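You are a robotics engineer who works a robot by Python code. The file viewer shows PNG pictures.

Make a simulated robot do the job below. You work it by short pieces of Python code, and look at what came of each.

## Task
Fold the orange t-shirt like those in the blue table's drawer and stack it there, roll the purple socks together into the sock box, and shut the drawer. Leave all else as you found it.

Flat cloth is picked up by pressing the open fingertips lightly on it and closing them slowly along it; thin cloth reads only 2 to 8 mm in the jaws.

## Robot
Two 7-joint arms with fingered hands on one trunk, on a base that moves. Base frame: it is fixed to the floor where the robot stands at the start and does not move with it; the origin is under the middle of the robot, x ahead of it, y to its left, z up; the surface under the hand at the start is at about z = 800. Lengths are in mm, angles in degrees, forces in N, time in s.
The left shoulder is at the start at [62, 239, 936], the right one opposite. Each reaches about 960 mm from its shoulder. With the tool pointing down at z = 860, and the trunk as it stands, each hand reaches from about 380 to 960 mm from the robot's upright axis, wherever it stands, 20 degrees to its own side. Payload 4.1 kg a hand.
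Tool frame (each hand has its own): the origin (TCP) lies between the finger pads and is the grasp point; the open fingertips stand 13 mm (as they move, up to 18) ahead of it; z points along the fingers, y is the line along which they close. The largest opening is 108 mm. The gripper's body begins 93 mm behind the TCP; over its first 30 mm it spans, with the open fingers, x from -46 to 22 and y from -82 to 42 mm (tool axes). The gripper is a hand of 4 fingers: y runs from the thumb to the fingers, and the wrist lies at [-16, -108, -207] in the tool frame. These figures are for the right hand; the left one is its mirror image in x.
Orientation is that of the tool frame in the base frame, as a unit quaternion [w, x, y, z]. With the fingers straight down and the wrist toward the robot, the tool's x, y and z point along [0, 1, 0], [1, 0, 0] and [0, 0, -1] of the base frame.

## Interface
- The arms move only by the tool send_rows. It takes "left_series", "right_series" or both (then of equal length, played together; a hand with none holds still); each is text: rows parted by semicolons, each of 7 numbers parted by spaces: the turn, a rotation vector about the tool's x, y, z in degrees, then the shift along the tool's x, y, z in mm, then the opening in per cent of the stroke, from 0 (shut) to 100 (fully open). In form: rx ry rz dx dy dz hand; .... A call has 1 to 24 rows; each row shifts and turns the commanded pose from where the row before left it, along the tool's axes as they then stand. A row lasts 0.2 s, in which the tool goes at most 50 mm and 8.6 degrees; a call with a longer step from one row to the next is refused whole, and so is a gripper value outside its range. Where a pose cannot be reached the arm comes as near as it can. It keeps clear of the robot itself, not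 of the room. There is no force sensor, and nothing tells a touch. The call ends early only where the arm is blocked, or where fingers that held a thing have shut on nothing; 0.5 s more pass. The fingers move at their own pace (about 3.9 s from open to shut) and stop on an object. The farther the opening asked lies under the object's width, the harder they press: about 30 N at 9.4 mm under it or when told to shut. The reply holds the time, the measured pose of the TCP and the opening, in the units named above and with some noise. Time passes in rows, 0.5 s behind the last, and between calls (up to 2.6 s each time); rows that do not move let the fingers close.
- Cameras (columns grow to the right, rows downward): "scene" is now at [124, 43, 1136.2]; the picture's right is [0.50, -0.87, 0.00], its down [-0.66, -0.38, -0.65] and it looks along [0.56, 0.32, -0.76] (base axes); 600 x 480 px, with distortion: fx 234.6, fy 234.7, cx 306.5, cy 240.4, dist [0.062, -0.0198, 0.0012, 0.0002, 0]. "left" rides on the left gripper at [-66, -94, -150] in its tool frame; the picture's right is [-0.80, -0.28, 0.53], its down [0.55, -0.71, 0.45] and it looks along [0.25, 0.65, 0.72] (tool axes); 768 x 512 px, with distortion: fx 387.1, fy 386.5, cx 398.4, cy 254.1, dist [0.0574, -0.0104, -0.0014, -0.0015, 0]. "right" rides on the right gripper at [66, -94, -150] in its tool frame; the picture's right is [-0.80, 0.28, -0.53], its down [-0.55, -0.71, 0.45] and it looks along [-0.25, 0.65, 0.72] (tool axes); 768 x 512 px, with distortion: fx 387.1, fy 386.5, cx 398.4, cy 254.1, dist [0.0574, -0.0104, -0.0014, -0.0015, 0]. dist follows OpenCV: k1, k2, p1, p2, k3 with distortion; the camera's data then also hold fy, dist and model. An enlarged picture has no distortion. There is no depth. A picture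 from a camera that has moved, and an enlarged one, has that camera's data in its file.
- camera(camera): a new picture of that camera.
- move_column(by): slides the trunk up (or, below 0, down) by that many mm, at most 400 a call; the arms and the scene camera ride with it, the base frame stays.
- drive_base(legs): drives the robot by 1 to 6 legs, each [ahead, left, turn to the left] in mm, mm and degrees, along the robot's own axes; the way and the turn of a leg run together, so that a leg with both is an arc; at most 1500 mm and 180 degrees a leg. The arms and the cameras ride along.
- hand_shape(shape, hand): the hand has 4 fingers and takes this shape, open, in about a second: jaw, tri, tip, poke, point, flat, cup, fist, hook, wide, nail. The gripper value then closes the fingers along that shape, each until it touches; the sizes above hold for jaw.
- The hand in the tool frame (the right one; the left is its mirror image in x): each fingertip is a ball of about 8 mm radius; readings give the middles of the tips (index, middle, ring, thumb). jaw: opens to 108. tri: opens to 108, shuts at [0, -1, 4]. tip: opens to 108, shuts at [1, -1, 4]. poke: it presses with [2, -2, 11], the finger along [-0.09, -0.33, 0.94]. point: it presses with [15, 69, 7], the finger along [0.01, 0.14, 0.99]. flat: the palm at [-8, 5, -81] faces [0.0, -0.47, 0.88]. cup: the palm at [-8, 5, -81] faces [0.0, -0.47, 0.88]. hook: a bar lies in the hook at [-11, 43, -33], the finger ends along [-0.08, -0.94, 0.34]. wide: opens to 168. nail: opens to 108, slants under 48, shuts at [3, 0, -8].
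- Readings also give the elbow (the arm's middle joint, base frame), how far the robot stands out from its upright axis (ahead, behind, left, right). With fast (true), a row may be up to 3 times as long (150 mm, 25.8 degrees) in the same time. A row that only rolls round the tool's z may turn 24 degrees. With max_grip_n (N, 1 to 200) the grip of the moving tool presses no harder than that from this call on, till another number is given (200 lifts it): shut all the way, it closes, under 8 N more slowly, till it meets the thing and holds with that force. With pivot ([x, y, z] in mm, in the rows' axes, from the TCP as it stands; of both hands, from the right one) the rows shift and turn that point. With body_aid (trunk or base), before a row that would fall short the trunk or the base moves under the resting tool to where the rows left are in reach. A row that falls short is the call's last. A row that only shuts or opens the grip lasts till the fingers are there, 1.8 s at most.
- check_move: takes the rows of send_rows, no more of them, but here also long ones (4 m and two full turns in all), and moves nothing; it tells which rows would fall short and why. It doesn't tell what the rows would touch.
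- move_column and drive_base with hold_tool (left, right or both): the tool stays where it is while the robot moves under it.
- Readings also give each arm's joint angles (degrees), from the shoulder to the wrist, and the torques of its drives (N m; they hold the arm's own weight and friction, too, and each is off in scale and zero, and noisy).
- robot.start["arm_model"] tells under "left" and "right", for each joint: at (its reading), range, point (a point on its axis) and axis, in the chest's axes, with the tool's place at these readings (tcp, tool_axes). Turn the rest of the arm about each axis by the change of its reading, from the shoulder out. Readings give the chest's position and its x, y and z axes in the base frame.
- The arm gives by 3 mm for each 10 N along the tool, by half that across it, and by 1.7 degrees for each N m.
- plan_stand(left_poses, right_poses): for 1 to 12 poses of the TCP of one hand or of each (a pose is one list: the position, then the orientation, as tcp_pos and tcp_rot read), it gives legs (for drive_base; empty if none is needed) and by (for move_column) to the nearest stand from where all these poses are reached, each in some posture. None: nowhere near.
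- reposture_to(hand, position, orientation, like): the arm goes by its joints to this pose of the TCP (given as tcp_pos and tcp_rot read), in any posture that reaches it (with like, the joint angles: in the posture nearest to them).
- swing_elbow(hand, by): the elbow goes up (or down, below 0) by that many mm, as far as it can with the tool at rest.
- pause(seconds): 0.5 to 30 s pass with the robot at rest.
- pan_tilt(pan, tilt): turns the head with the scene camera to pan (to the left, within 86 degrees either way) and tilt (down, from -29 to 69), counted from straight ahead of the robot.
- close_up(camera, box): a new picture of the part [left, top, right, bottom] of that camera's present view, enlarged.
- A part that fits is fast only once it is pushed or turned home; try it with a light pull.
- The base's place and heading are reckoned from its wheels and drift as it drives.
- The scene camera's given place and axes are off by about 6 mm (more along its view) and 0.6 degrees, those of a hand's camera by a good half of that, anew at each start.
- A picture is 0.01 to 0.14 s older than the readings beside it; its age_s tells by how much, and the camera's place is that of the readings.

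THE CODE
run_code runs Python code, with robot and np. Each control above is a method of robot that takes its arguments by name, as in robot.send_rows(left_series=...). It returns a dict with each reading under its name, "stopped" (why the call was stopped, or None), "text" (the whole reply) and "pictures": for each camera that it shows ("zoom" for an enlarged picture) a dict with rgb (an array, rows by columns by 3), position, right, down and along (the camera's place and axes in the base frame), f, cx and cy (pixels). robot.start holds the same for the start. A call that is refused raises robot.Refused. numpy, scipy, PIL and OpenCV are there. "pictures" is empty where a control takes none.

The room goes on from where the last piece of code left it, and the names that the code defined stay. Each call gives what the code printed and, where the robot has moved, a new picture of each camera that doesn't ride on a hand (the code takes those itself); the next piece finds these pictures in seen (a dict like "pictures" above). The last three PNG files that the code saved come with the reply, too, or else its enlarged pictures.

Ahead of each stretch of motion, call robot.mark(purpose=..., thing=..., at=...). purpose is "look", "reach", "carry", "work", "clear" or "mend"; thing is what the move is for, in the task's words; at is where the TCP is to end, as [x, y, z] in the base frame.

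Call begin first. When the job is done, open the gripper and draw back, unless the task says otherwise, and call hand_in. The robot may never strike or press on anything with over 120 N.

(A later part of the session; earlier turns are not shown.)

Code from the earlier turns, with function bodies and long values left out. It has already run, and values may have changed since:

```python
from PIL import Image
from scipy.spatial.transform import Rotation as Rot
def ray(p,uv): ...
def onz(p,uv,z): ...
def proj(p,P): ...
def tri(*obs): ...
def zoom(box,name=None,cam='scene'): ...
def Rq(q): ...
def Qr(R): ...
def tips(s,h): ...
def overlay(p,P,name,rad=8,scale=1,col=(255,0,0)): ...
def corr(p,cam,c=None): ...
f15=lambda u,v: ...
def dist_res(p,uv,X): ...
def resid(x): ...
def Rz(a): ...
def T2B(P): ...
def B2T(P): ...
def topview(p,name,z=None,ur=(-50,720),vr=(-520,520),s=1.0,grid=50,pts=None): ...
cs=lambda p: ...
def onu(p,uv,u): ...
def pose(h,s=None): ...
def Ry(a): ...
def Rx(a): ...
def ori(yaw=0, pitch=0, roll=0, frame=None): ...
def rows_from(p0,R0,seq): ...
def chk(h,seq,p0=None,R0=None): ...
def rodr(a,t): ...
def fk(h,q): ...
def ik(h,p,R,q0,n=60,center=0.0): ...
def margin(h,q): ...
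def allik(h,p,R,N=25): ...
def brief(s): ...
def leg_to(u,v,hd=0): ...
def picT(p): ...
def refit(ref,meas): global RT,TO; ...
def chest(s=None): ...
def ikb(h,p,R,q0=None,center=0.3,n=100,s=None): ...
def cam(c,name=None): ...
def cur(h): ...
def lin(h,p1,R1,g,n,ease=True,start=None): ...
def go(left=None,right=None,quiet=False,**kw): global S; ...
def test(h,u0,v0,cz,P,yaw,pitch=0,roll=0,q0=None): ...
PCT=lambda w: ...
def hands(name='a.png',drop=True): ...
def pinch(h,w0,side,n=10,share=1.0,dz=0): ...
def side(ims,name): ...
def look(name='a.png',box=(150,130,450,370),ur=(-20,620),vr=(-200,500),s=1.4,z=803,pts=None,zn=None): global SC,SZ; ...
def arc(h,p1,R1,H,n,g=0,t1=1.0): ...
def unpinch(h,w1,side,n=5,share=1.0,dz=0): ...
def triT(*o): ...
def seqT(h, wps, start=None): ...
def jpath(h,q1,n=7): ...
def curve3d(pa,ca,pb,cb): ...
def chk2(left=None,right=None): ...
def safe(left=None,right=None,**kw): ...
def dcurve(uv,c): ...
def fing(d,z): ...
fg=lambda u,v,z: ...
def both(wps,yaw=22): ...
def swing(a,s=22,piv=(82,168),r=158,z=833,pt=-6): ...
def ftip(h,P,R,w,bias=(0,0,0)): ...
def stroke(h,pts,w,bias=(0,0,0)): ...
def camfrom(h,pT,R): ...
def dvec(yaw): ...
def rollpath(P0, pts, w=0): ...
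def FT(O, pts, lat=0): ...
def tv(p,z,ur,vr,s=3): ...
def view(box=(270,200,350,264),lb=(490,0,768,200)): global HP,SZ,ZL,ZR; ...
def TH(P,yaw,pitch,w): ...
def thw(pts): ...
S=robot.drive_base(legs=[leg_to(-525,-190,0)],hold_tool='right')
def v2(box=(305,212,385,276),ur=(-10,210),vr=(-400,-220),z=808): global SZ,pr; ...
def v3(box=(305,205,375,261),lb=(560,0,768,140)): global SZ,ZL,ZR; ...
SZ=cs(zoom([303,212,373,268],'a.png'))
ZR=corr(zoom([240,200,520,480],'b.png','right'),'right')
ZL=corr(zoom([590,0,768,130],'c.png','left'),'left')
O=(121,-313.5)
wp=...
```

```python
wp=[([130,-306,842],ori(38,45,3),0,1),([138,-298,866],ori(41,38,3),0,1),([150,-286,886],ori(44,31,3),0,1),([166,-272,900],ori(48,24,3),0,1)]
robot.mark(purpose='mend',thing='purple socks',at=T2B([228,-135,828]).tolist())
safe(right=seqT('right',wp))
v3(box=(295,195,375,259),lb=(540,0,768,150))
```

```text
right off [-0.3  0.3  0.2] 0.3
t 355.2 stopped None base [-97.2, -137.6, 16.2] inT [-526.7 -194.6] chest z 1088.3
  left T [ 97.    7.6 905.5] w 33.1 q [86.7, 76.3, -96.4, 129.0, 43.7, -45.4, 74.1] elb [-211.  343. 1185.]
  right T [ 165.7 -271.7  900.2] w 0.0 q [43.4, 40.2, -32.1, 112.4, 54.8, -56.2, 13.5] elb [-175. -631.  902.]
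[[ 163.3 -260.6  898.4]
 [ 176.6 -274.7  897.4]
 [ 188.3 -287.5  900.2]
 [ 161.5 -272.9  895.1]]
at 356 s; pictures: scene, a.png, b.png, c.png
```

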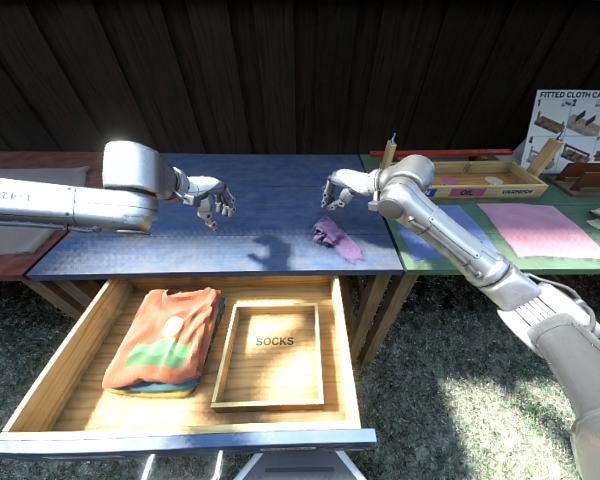

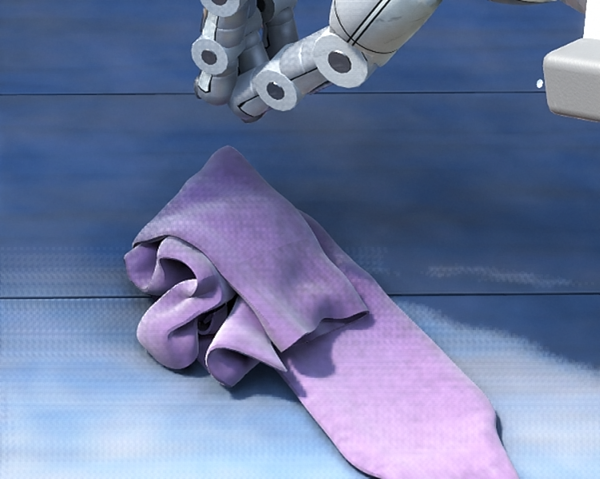

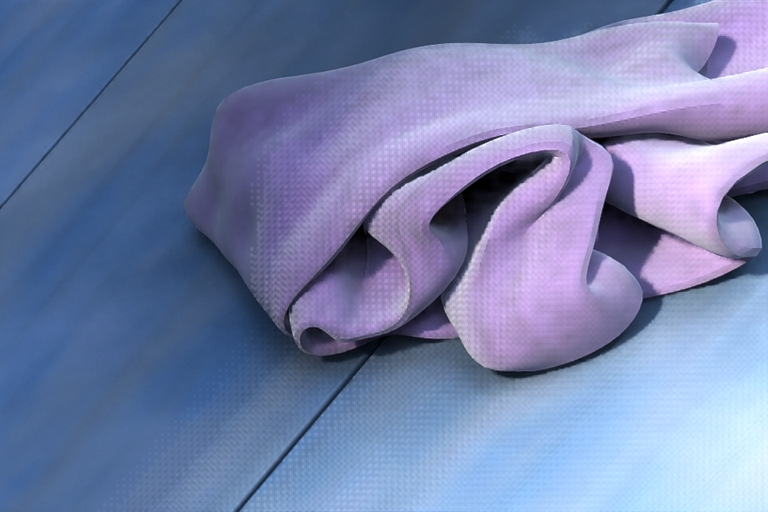

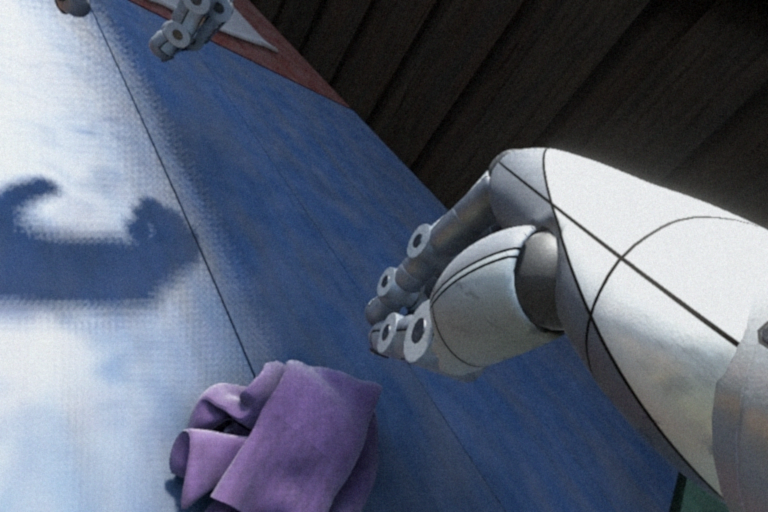

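```python
O=(120,-312)
wp=FT(O,[(-52,880,-12,866,42,4),(-49,856,14,838,38,4),(-49,843,16,822,37,2),(-48,833,15,815.5,37,2),(-45,830,-2,816,37,4),(-41,828,-15,817,37,4),(-37,826,-23,818,37,4),(-37,826,-23,818,37,1)])
for q in wp: print(np.round(q[0],1),round(q[2],1),np.degrees(np.arccos(-q[1][2,2])).round())
robot.mark(purpose='mend',thing='purple socks',at=T2B(wp[-1][0]).tolist())
safe(right=seqT('right',wp),max_grip_n=25)
v3(lb=(590,0,768,130))
```

```text
[ 142.9 -291.6  876.4] 26.4 22.0
[ 130.7 -299.3  850.5] 49.5 18.0
[ 129.5 -299.5  836. ] 52.3 20.0
[ 129.6 -299.4  827.8] 49.4 17.0
[ 135.  -295.3  826.5] 29.2 20.0
[ 138.3 -292.8  825.8] 12.2 27.0
[ 139.5 -291.9  825. ] 0.1 36.0
[ 139.5 -291.9  825. ] 0.1 36.0
  right off [-0.   1.   0.4] 0.2
t 362.8 stopped None base [-97.2, -137.6, 16.2] inT [-526.7 -194.6] chest z 1088.4
  left T [ 96.8   7.6 905.8] w 33.1 q [86.7, 76.2, -96.4, 128.9, 43.7, -45.3, 74.0] elb [-211.  343. 1185.]
  right T [ 139.4 -290.9  825.4] w 4.3 q [23.4, 33.5, -30.8, 117.1, 26.2, -42.1, 20.9] elb [-275. -617.  802.]
[[ 140.6 -274.1  829.3]
 [ 153.6 -292.8  826.9]
 [ 160.  -309.4  825.8]
 [ 137.7 -288.7  826.5]]
at 363 s; pictures: scene, a.png, b.png, c.png
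```

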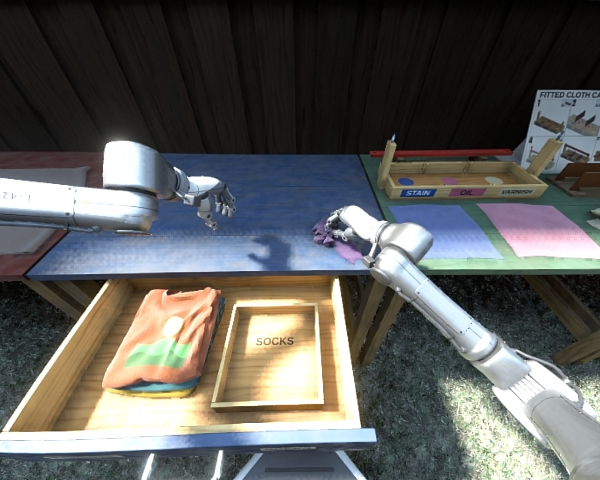

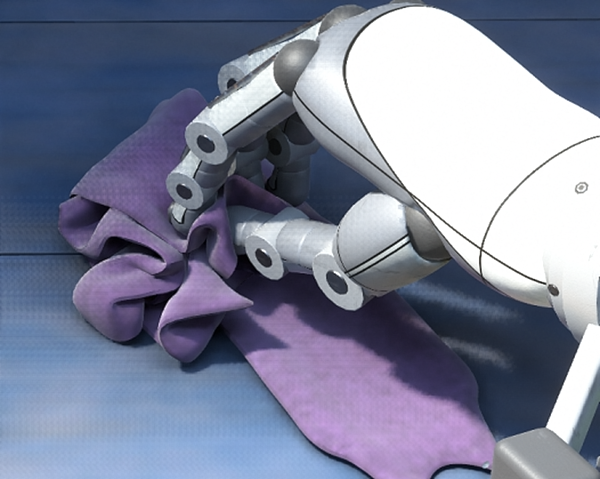

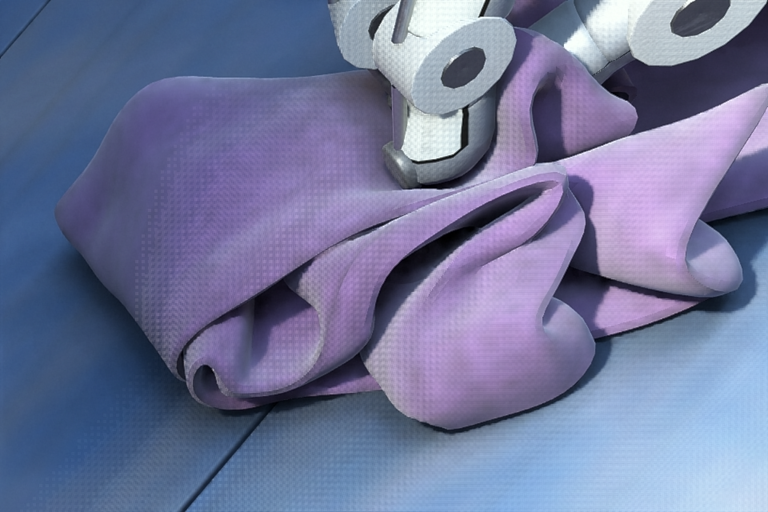

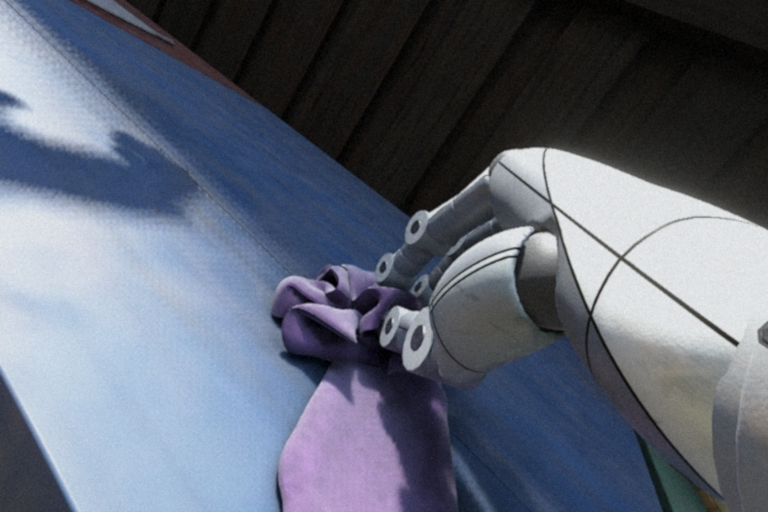

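```python
wp=[([141,-290,842],ori(38,33,3),0,1),([146,-285,864],ori(41,29,3),0,1),([156,-276,884],ori(44,24,3),0,1),([170,-264,898],ori(48,19,3),0,1)]
robot.mark(purpose='mend',thing='purple socks',at=T2B([228,-135,828]).tolist())
safe(right=seqT('right',wp))
v3(box=(295,190,385,262),lb=(540,0,768,150))
```

```text
right off [-0.   0.4  0.2] 0.3
t 364.1 stopped None base [-97.2, -137.6, 16.2] inT [-526.7 -194.6] chest z 1088.3
  left T [ 97.    7.7 905.6] w 33.1 q [86.7, 76.3, -96.4, 129.0, 43.6, -45.4, 74.1] elb [-211.  343. 1185.]
  right T [ 170.  -263.6  898.2] w 1.2 q [48.4, 41.3, -36.7, 110.0, 57.0, -58.3, 15.9] elb [-156. -628.  929.]
[[ 167.  -246.   897.3]
 [ 182.6 -262.2  897.2]
 [ 192.4 -279.3  896.6]
 [ 167.1 -262.   898.2]]
at 364 s; pictures: scene, a.png, b.png, c.png
```

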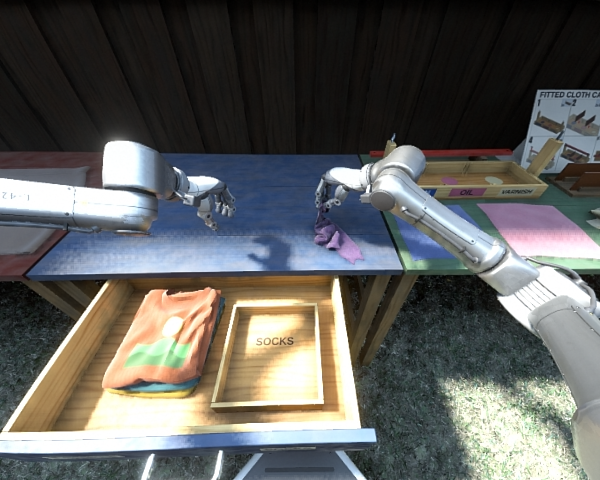

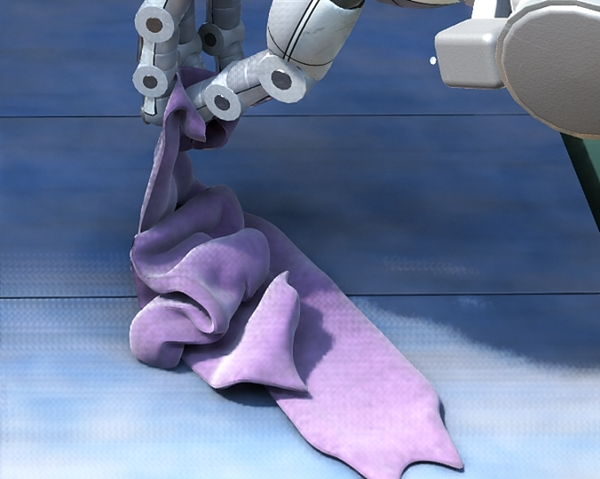

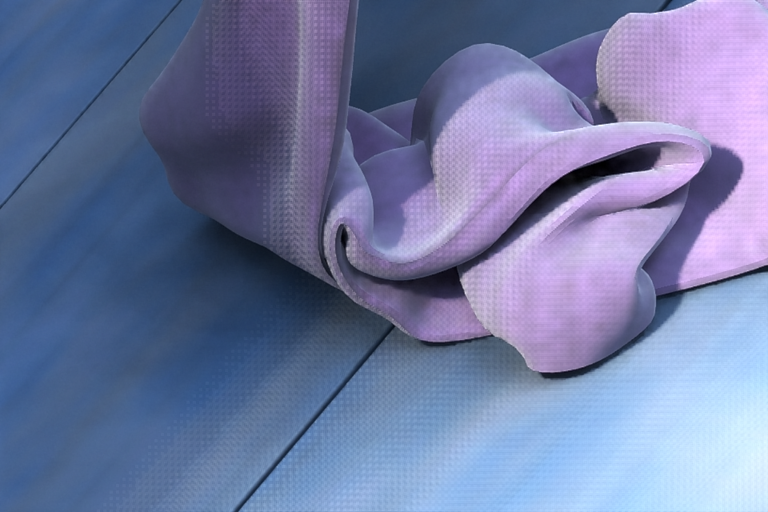

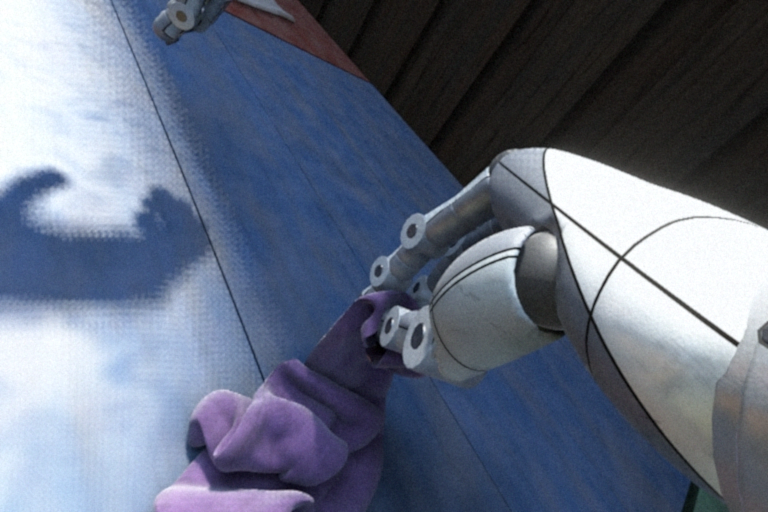

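```python
wp=[([186,-243,896],ori(53,12,3),0,1),([200,-220,884],ori(58,5,3),0,1),([211,-198,866],ori(62,-2,3),0,1),([219,-180,845],ori(65,-9,3),0,1),([223,-169,828],ori(67,-16,3),0,1),([224,-166,819],ori(68,-22,3),0,1)]
O=(224,-166)
wp+=FT(O,[(-20,810,5,819,68,3),(-34,811,2,819,68,3),(-42,822,3,832,68,2),(-42,856,6,862,68,2)])
robot.mark(purpose='mend',thing='purple socks',at=T2B(wp[-1][0]).tolist())
safe(right=seqT('right',wp))
SZ=cs(zoom([275,190,385,278],'a.png')); ZL=cam('left','b.png'); ZR=cam('right')
side([tv(p,808,(0,300),(-400,-100),2.2) for p in (SZ,ZL)],'c.png')
```

```text
Traceback (most recent call last):
  File "code148", line 5, in <module>
    safe(right=seqT('right',wp))
    ~~~~^^^^^^^^^^^^^^^^^^^^^^^^
  File "code52", line 11, in safe
    go(left=left,right=right,**kw); return not S['stopped']
    ~~^^^^^^^^^^^^^^^^^^^^^^^^^^^^
  File "code18", line 18, in go
    S=robot.send_rows(**args,**kw)
Refused: row 1 steps farther than a row can; nothing moved
at 364 s; pictures: scene
```

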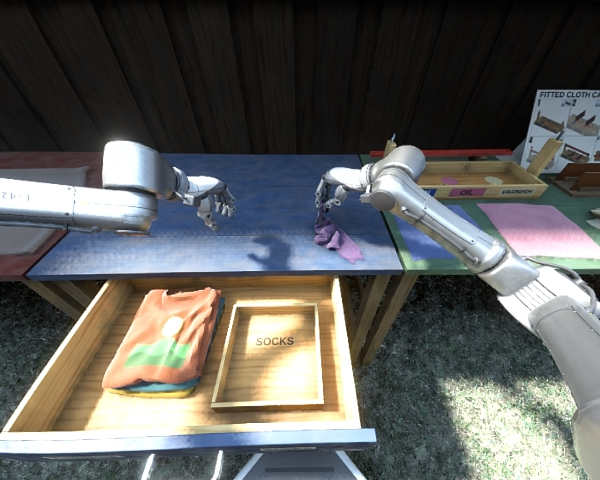

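```python
def seqT(h,wps,start=None):
    out=[]; s=start if start is not None else cur(h)
    for P,R,w,n in wps:
        ang=np.degrees(Rot.from_matrix(s[1].T@R).magnitude()); d=np.linalg.norm(T2B(P)-s[0])
        n=max(n,int(np.ceil(ang/8.4)),int(np.ceil(d/49)))
        out+=lin(h,T2B(P),R,PCT(w),n,ease=False,start=s); s=out[-1]
    return out
wp=[([186,-243,896],ori(52,12,3),0,1),([200,-220,884],ori(56,5,3),0,1),([211,-198,866],ori(60,-2,3),0,1),([219,-180,845],ori(64,-9,3),0,1),([223,-169,828],ori(67,-16,3),0,1),([224,-166,819],ori(68,-22,3),0,1)]
wp+=FT(O,[(-20,810,5,819,68,3),(-34,811,2,819,68,3),(-42,822,3,832,68,2),(-42,856,6,862,68,2)])
safe(right=seqT('right',wp))
SZ=cs(zoom([275,190,385,278],'a.png')); ZL=cam('left','b.png'); ZR=cam('right')
side([tv(p,808,(0,300),(-400,-100),2.2) for p in (SZ,ZL)],'c.png')
```

```text
right off [-0.2  0.2  0.6] 0.2
t 368.6 stopped None base [-97.2, -137.6, 16.2] inT [-526.7 -194.6] chest z 1088.4
  left T [ 96.9   8.1 905.7] w 33.1 q [86.7, 76.3, -96.3, 129.1, 43.6, -45.5, 74.1] elb [-211.  343. 1185.]
  right T [ 230.8 -148.9  863.3] w 32.2 q [75.6, 19.2, -49.0, 63.0, 79.0, -73.7, -16.2] elb [ -59. -440. 1029.]
at 369 s; pictures: scene, a.png, b.png, c.png
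```

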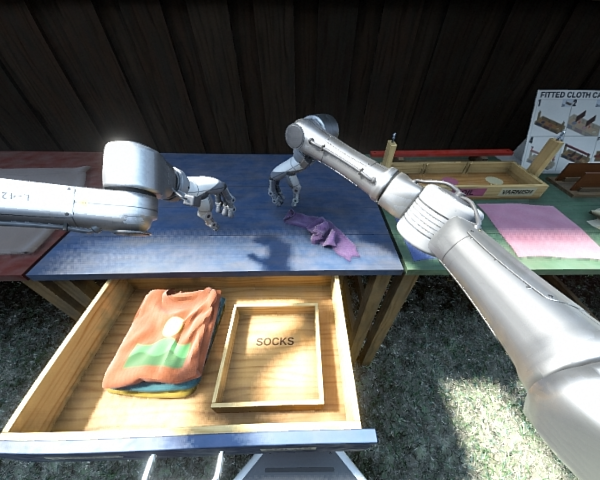

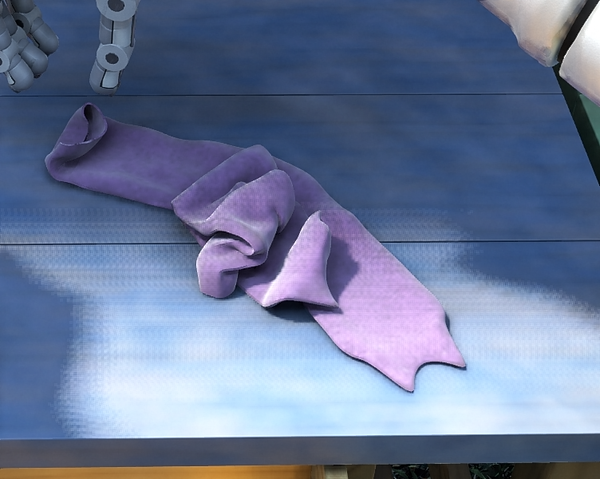

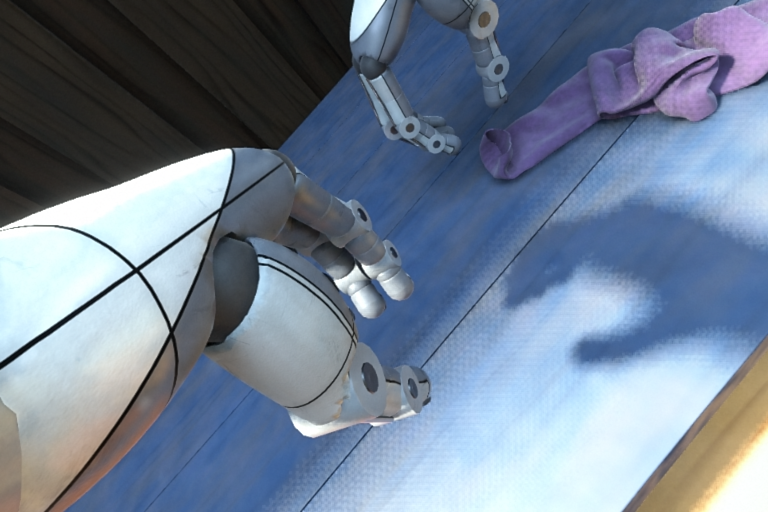

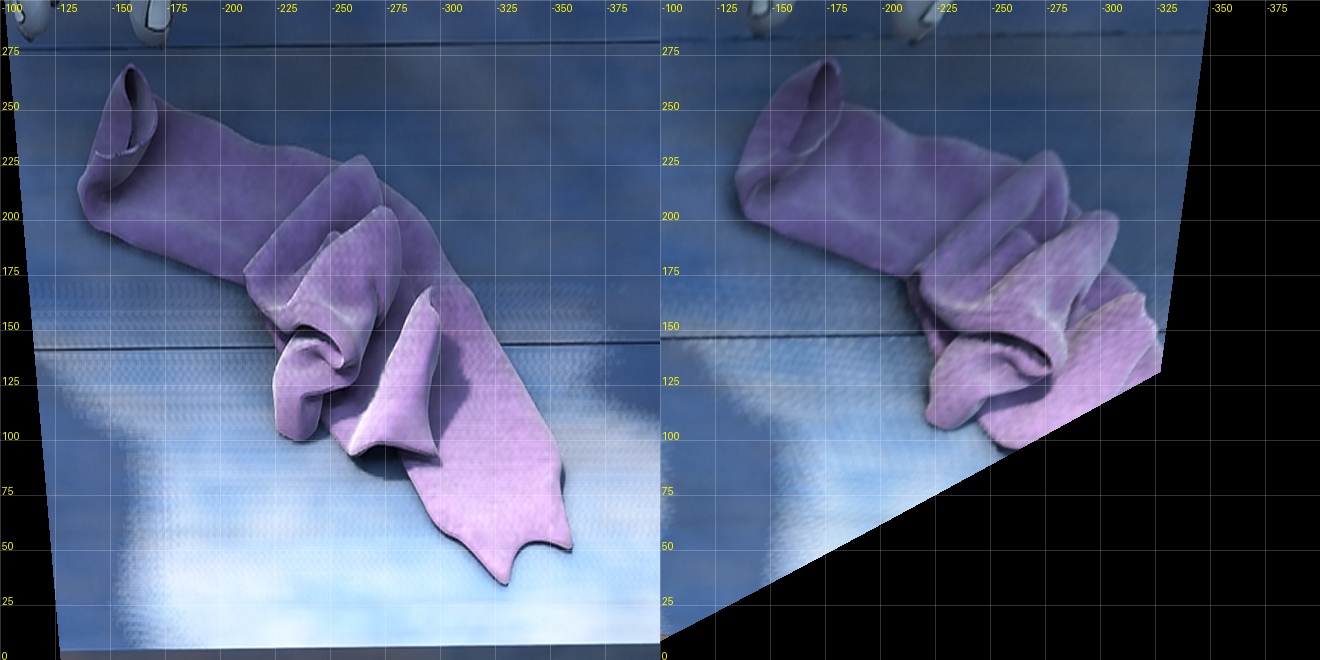

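```python
Z1=cs(zoom([305,212,350,252],'a.png')); Z3=corr(zoom([570,0,768,135],'b.png','left'),'left'); Z5=corr(zoom([460,100,560,190],'c.png','left'),'left')
```

```text
at 369 s; pictures: a.png, b.png, c.png
```

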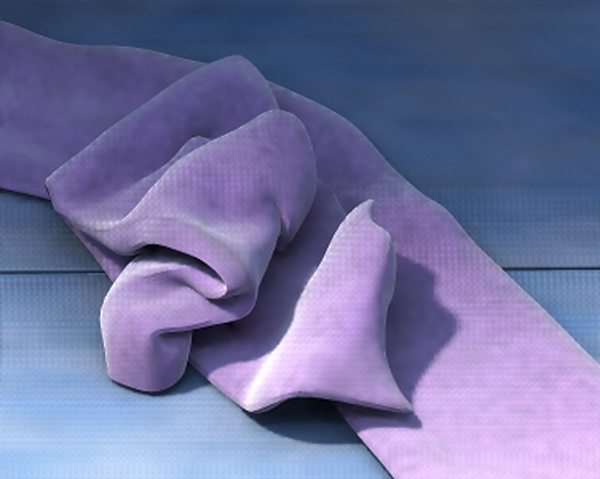

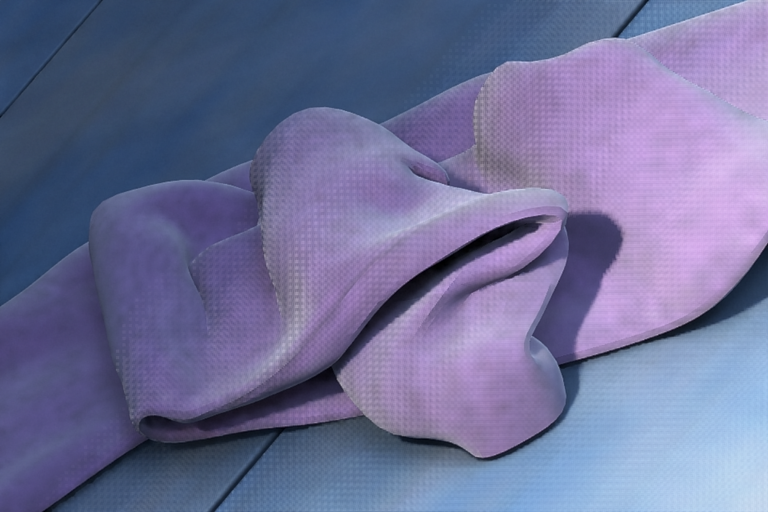

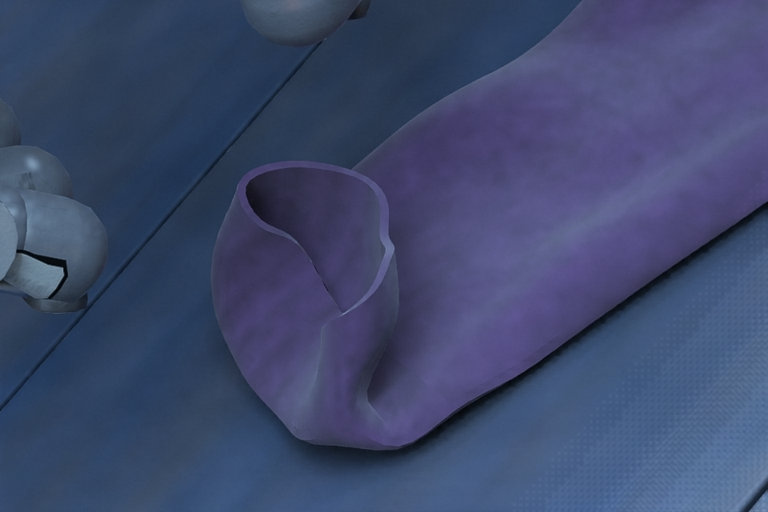

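```python
for nm,a,b in [('R corner',(371,200),(510,62)),('R corner2',(371,200),(620,40)),('notch',(390,240),(620,40)),('L shoulder',(250,411),(690,322)),('rear fold L',(47,185),(140,420)),('rear fold R',(238,56),(100,205)),('hump',(285,112),(315,108)),('loop',(228,290),(566,210)),('lobe',(150,392),(485,457))]:
    print(nm,triT((Z1,a),(Z3,b)))
print(B2T(onz(Z1,np.array([[412,412.]]),815)),B2T(onz(Z1,np.array([[412,412.]]),825)))
Z6=cs(zoom([275,200,315,232]))
Image.fromarray(Z6['rgb']).save('a.png')
```

```text
R corner (array([ 147.3, -292.2,  828.8]), [0.5, 0.5])
R corner2 (array([ 129.2, -288.6,  839. ]), [4.1, 4.1])
notch (array([ 130.7, -295.2,  830.1]), [0.2, 0.2])
L shoulder (array([ 100.8, -260.7,  800.8]), [0.7, 0.7])
rear fold L (array([ 170.9, -211.2,  813.1]), [0.9, 0.9])
rear fold R (array([ 217.4, -263.3,  818.8]), [1.0, 1.0])
hump (array([ 170.5, -271.4,  837.1]), [0.2, 0.2])
loop (array([ 115.8, -254.7,  828.5]), [1.2, 1.2])
lobe (array([ 121.7, -237.5,  786.6]), [1.1, 1.1])
[[  86.1 -297.6  815. ]] [[  76.5 -295.6  825. ]]
at 369 s; pictures: a.png
```

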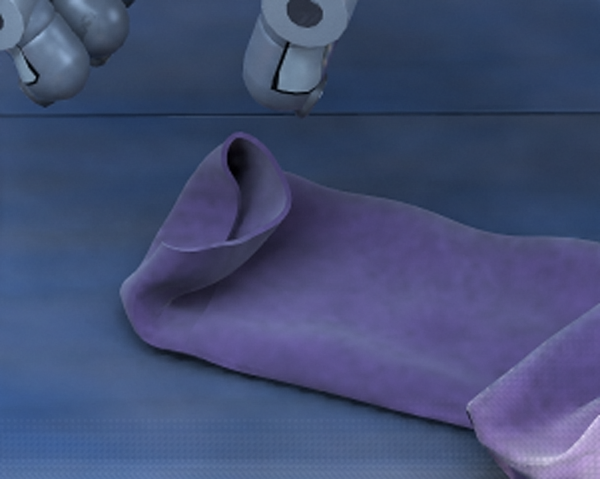

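```python
O=(122.5,-273)
wp=[([190,-210,885],ori(64,0,3),34,2)]+FT(O,[(-12,880,42,868,59,3),(-2,850,46,832,58,2),(-2,832,44,817,58,2),(-3,823,36,815,58,2),(-4,820,20,814.5,58,3),(-5,819,9,814.5,58,3),(-5,819,9,814.5,58,2)])
for q in wp: print(np.round(q[0],1),round(q[2],1),np.degrees(np.arccos(-q[1][2,2])).round())
robot.mark(purpose='mend',thing='purple socks',at=T2B(wp[-1][0]).tolist())
safe(right=seqT('right',wp),max_grip_n=25)
v3(box=(300,200,370,256),lb=(570,0,768,135))
```

```text
[ 190 -210  885] 34 3.0
[ 114.5 -286.7  877.6] 39.3 15.0
[ 110.1 -292.8  844.4] 35.3 23.0
[ 110.7 -291.9  828. ] 32.4 20.0
[ 113.3 -287.7  822.6] 23.8 14.0
[ 117.7 -280.7  820.8] 8.6 17.0
[ 120.6 -276.   820.1] 0 25.0
[ 120.6 -276.   820.1] 0 25.0
  right off [-0.8  0.7 -0.2] 0.2
t 373.6 stopped None base [-97.2, -137.6, 16.2] inT [-526.7 -194.6] chest z 1089.1
  left T [ 96.8   7.5 905.8] w 33.1 q [86.6, 76.2, -96.4, 128.9, 43.5, -45.3, 74.1] elb [-211.  343. 1185.]
  right T [ 119.8 -275.3  819.9] w 2.3 q [35.7, 43.2, -35.5, 113.6, 64.1, -47.4, -1.5] elb [-217. -656.  879.]
[[ 121.2 -263.2  820.4]
 [ 132.8 -273.5  819.7]
 [ 144.7 -286.3  819.1]
 [ 116.6 -276.4  817.4]]
at 374 s; pictures: scene, a.png, b.png, c.png
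```

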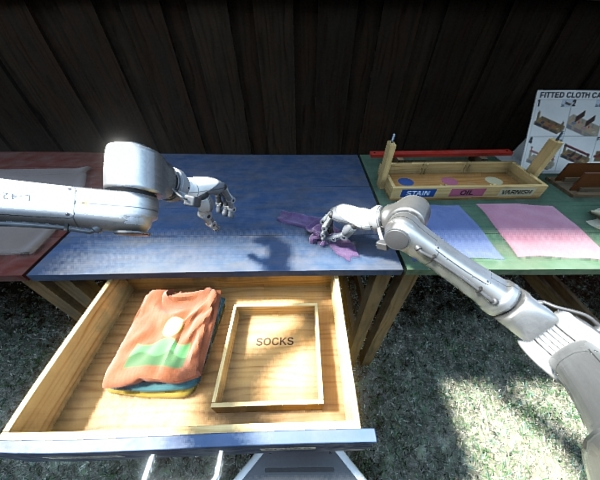

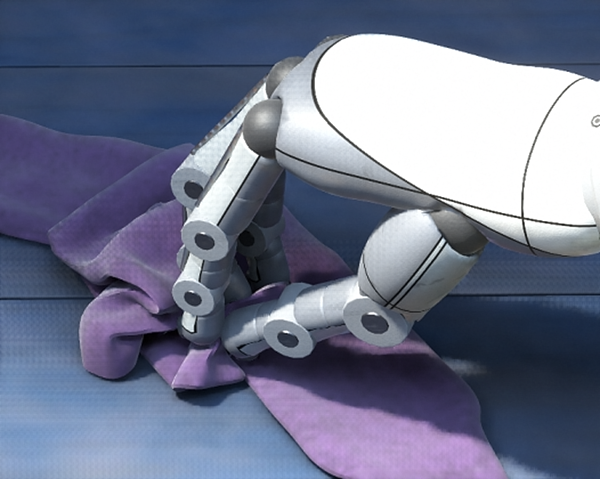

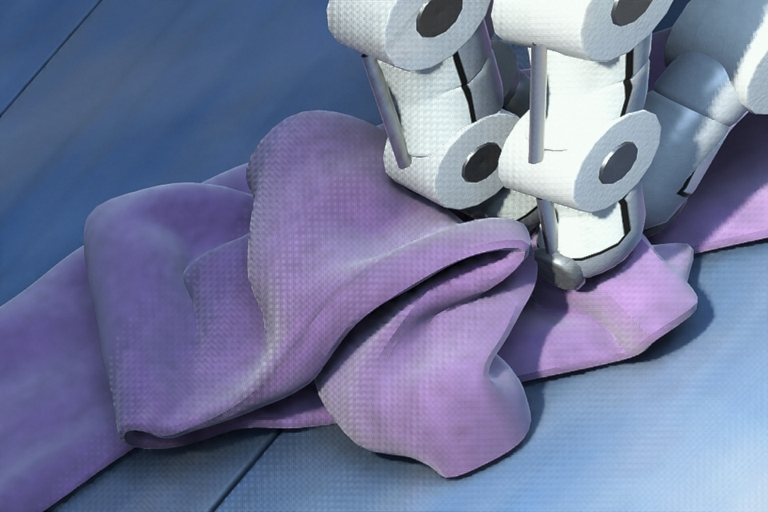

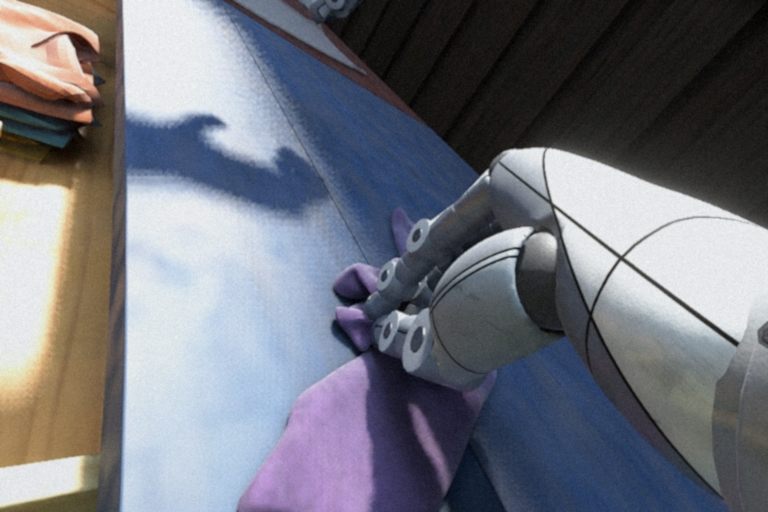

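```python
wp=[([121,-276,835],ori(58,25,3),0,2),([126,-272,870],ori(58,25,3),0,2),([136,-264,915],ori(58,25,3),0,2)]
robot.mark(purpose='mend',thing='purple socks',at=T2B([200,-190,1120]).tolist())
safe(right=seqT('right',wp))
v3(box=(285,180,385,260),lb=(520,0,768,165))
```

```text
right off [-0.6  1.1  1. ] 0.1
t 375.6 stopped None base [-97.2, -137.6, 16.2] inT [-526.7 -194.6] chest z 1089.1
  left T [ 96.8   7.6 905.8] w 33.1 q [86.6, 76.2, -96.4, 128.9, 43.5, -45.3, 74.1] elb [-211.  343. 1185.]
  right T [ 135.4 -262.9  916. ] w 0.9 q [45.0, 44.5, -32.7, 114.8, 67.9, -53.4, 5.1] elb [-176. -652.  926.]
[[ 131.5 -249.6  915.2]
 [ 148.4 -260.8  914.7]
 [ 159.7 -275.   914.2]
 [ 132.1 -264.1  914.2]]
at 376 s; pictures: scene, a.png, b.png, c.png
```

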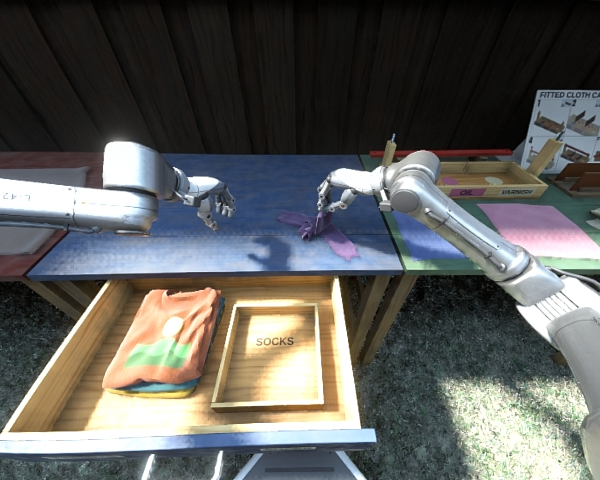

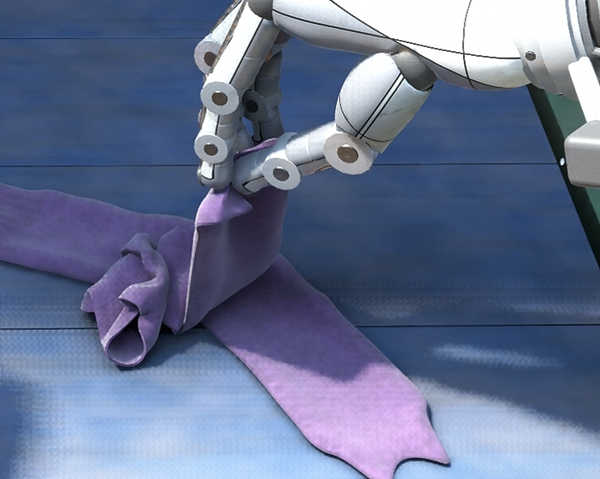

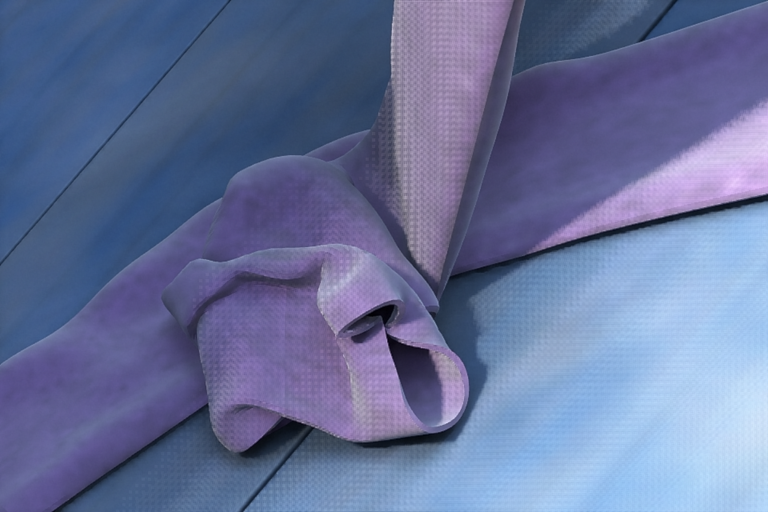

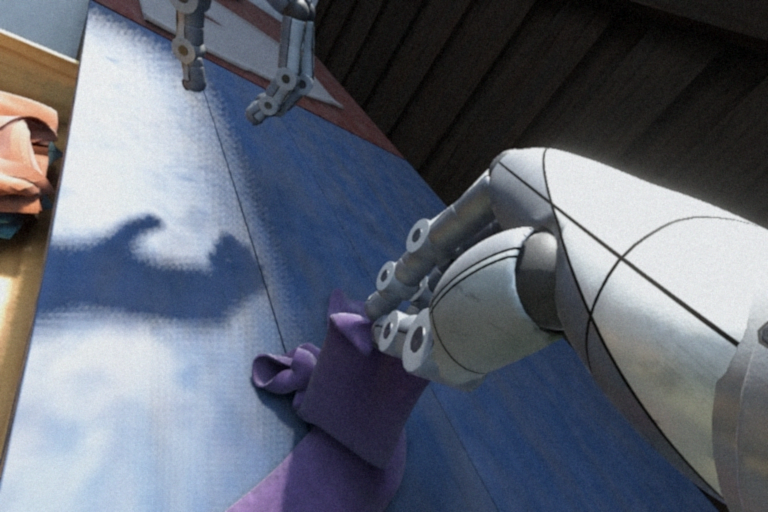

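```python
wp=[([150,-250,975],ori(59,25,3),0,2),([170,-225,1050],ori(60,25,3),0,3),([190,-200,1112],ori(61,25,3),0,3),([194,-195,1128],ori(62,25,3),0,2)]
safe(right=seqT('right',wp))
SZ=cs(zoom([240,110,400,270],'a.png')); ZL=cam('left','b.png'); ZR=cam('right','c.png')
```

```text
right off [-0.6  1.3  0.6] 0.4
t 378.6 stopped None base [-97.2, -137.6, 16.2] inT [-526.7 -194.6] chest z 1089.1
  left T [ 96.8   7.8 905.8] w 33.1 q [86.6, 76.3, -96.4, 129.0, 43.5, -45.4, 74.2] elb [-211.  343. 1185.]
  right T [ 193.4 -193.7 1128.6] w 0.9 q [74.4, 38.3, -31.0, 94.7, 82.0, -65.3, 4.9] elb [ -78. -567. 1073.]
at 380 s; pictures: scene, a.png, b.png, c.png
```

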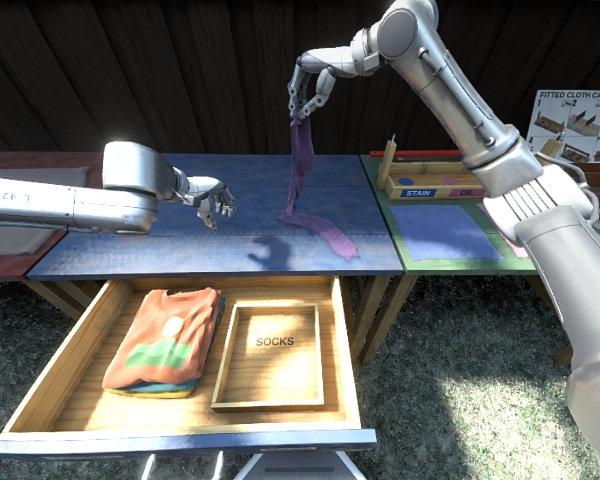

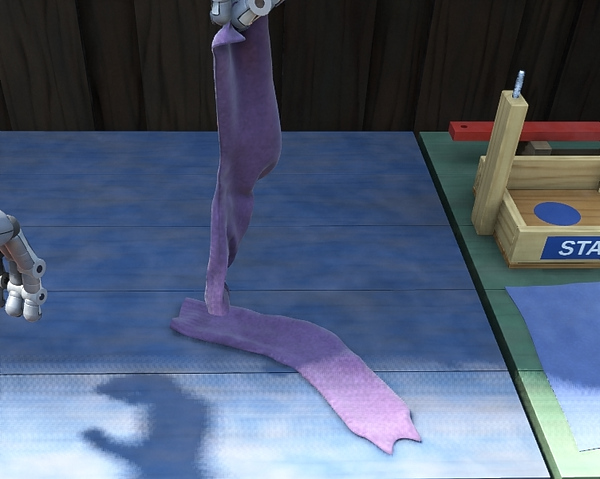

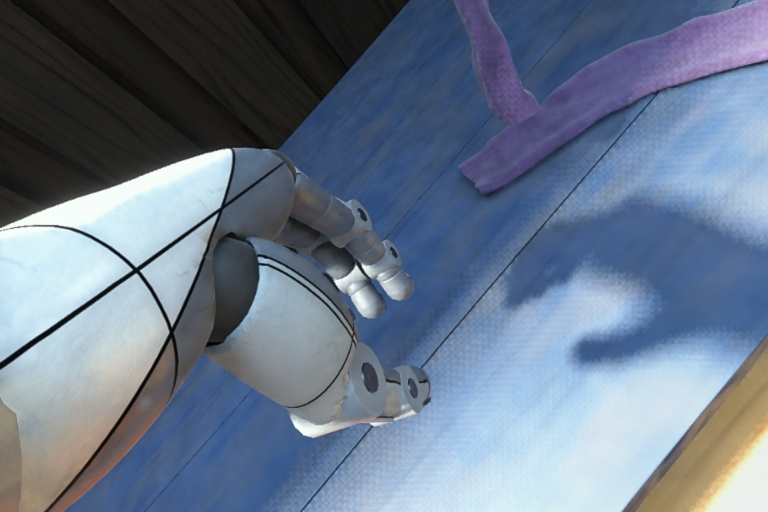

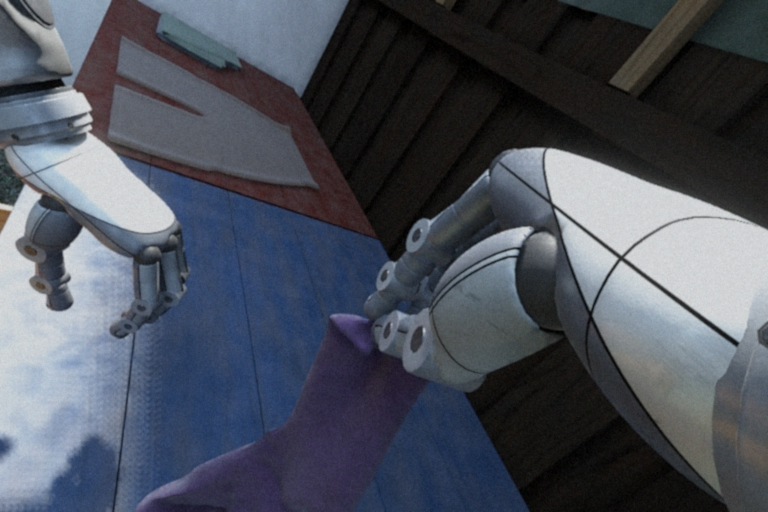

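```python
Z1=cs(zoom([265,150,345,240],'a.png')); Z3=corr(zoom([420,0,640,210],'b.png','left'),'left')
```

```text
at 381 s; pictures: a.png, b.png
```

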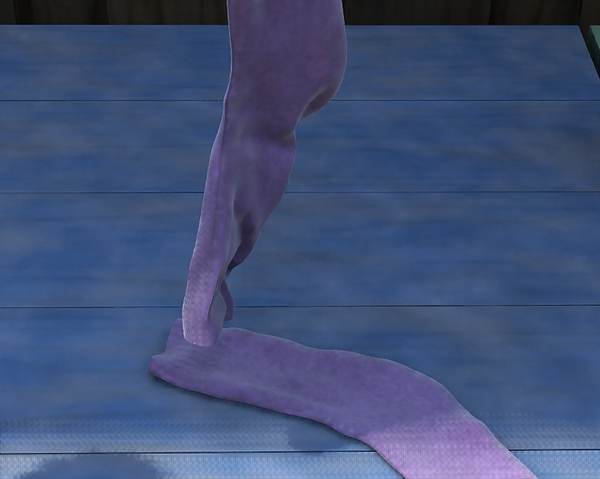

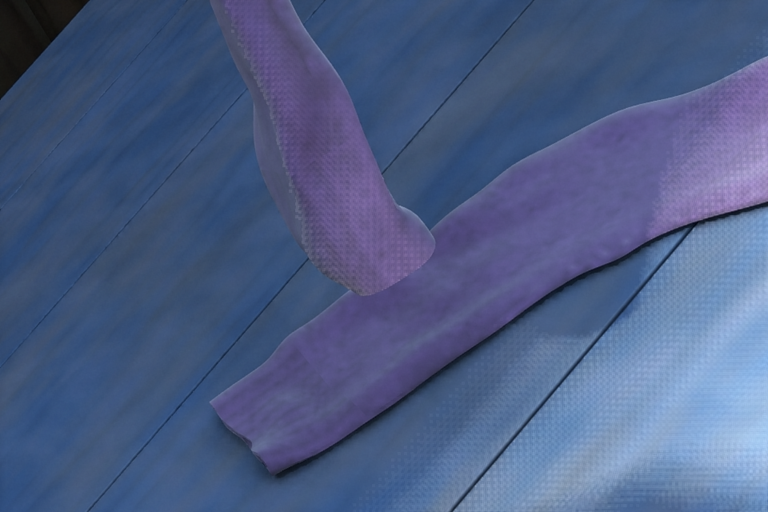

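```python
print(triT((Z1,(198,345)),(Z3,(365,295))),triT((Z1,(219,335)),(Z3,(435,245))))
print('lower cuff',B2T(onz(Z3,np.array([[212,402],[275,473.]]),804)))
SZ=cs(zoom([265,190,385,286]))
side([tv(p,804,(0,300),(-400,-80),2.2) for p in (SZ,cam('left'))],'c.png')
print(B2T(tips(S,'right')))
ZR=corr(zoom([280,260,480,420],'b.png','right'),'right')
```

```text
(array([ 173.6, -150.5,  863.4]), [2.7, 2.7]) (array([ 157.5, -162.9,  877.1]), [2.1, 2.1])
lower cuff [[ 272.4 -133.5  804. ]
 [ 218.1 -116.6  804. ]]
[[ 188.6 -180.6 1127.8]
 [ 206.3 -190.7 1127.3]
 [ 218.4 -204.1 1126.7]
 [ 190.2 -195.1 1126.8]]
at 381 s; pictures: c.png, b.png
```

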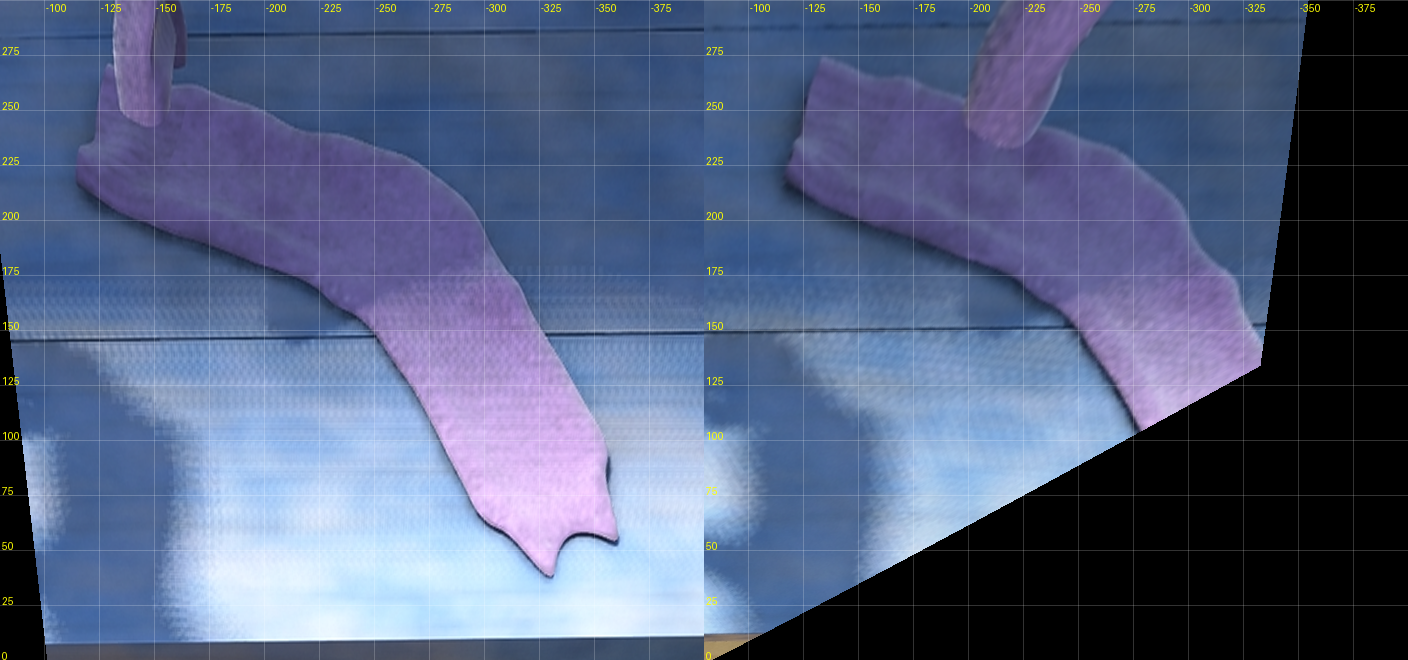

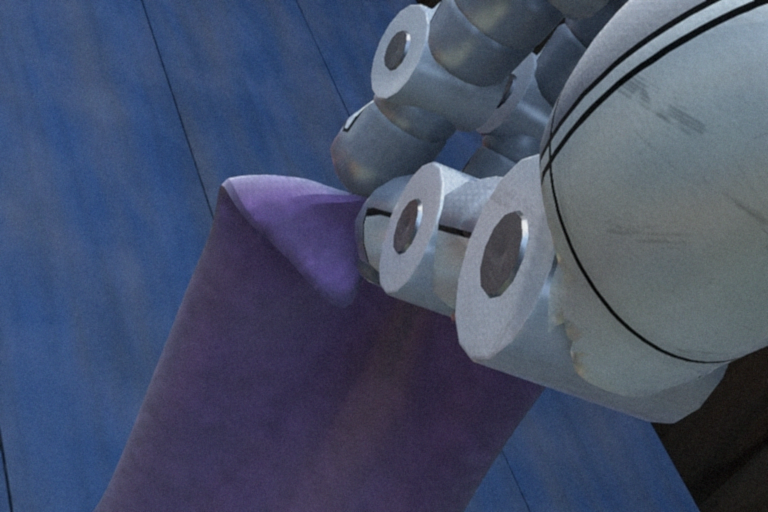

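```python
wp=[([232,-150,1118],ori(68,25,3),0,2),([256,-128,1092],ori(72,25,3),0,2),([254,-142,1070],ori(72,25,3),0,2),([243,-180,1038],ori(70,25,3),0,2),([226,-219,1000],ori(62,25,3),0,2),([203,-252,960],ori(50,25,3),0,2)]
robot.mark(purpose='mend',thing='purple socks',at=T2B([76,-320,822]).tolist())
safe(right=seqT('right',wp))
SZ=cs(zoom([260,160,380,256],'a.png')); ZL=corr(zoom([420,0,768,230],'b.png','left'),'left')
```

```text
right off [-0.8  0.3  0.1] 0.3
t 384.0 stopped None base [-97.2, -137.6, 16.2] inT [-526.7 -194.6] chest z 1089.2
  left T [ 96.7   7.5 906. ] w 33.1 q [86.6, 76.2, -96.4, 129.0, 43.5, -45.3, 74.1] elb [-211.  343. 1185.]
  right T [ 202.2 -251.7  960.1] w 0.6 q [53.1, 39.6, -33.1, 105.3, 61.3, -56.1, 11.6] elb [-135. -613.  950.]
at 384 s; pictures: scene, a.png, b.png
```

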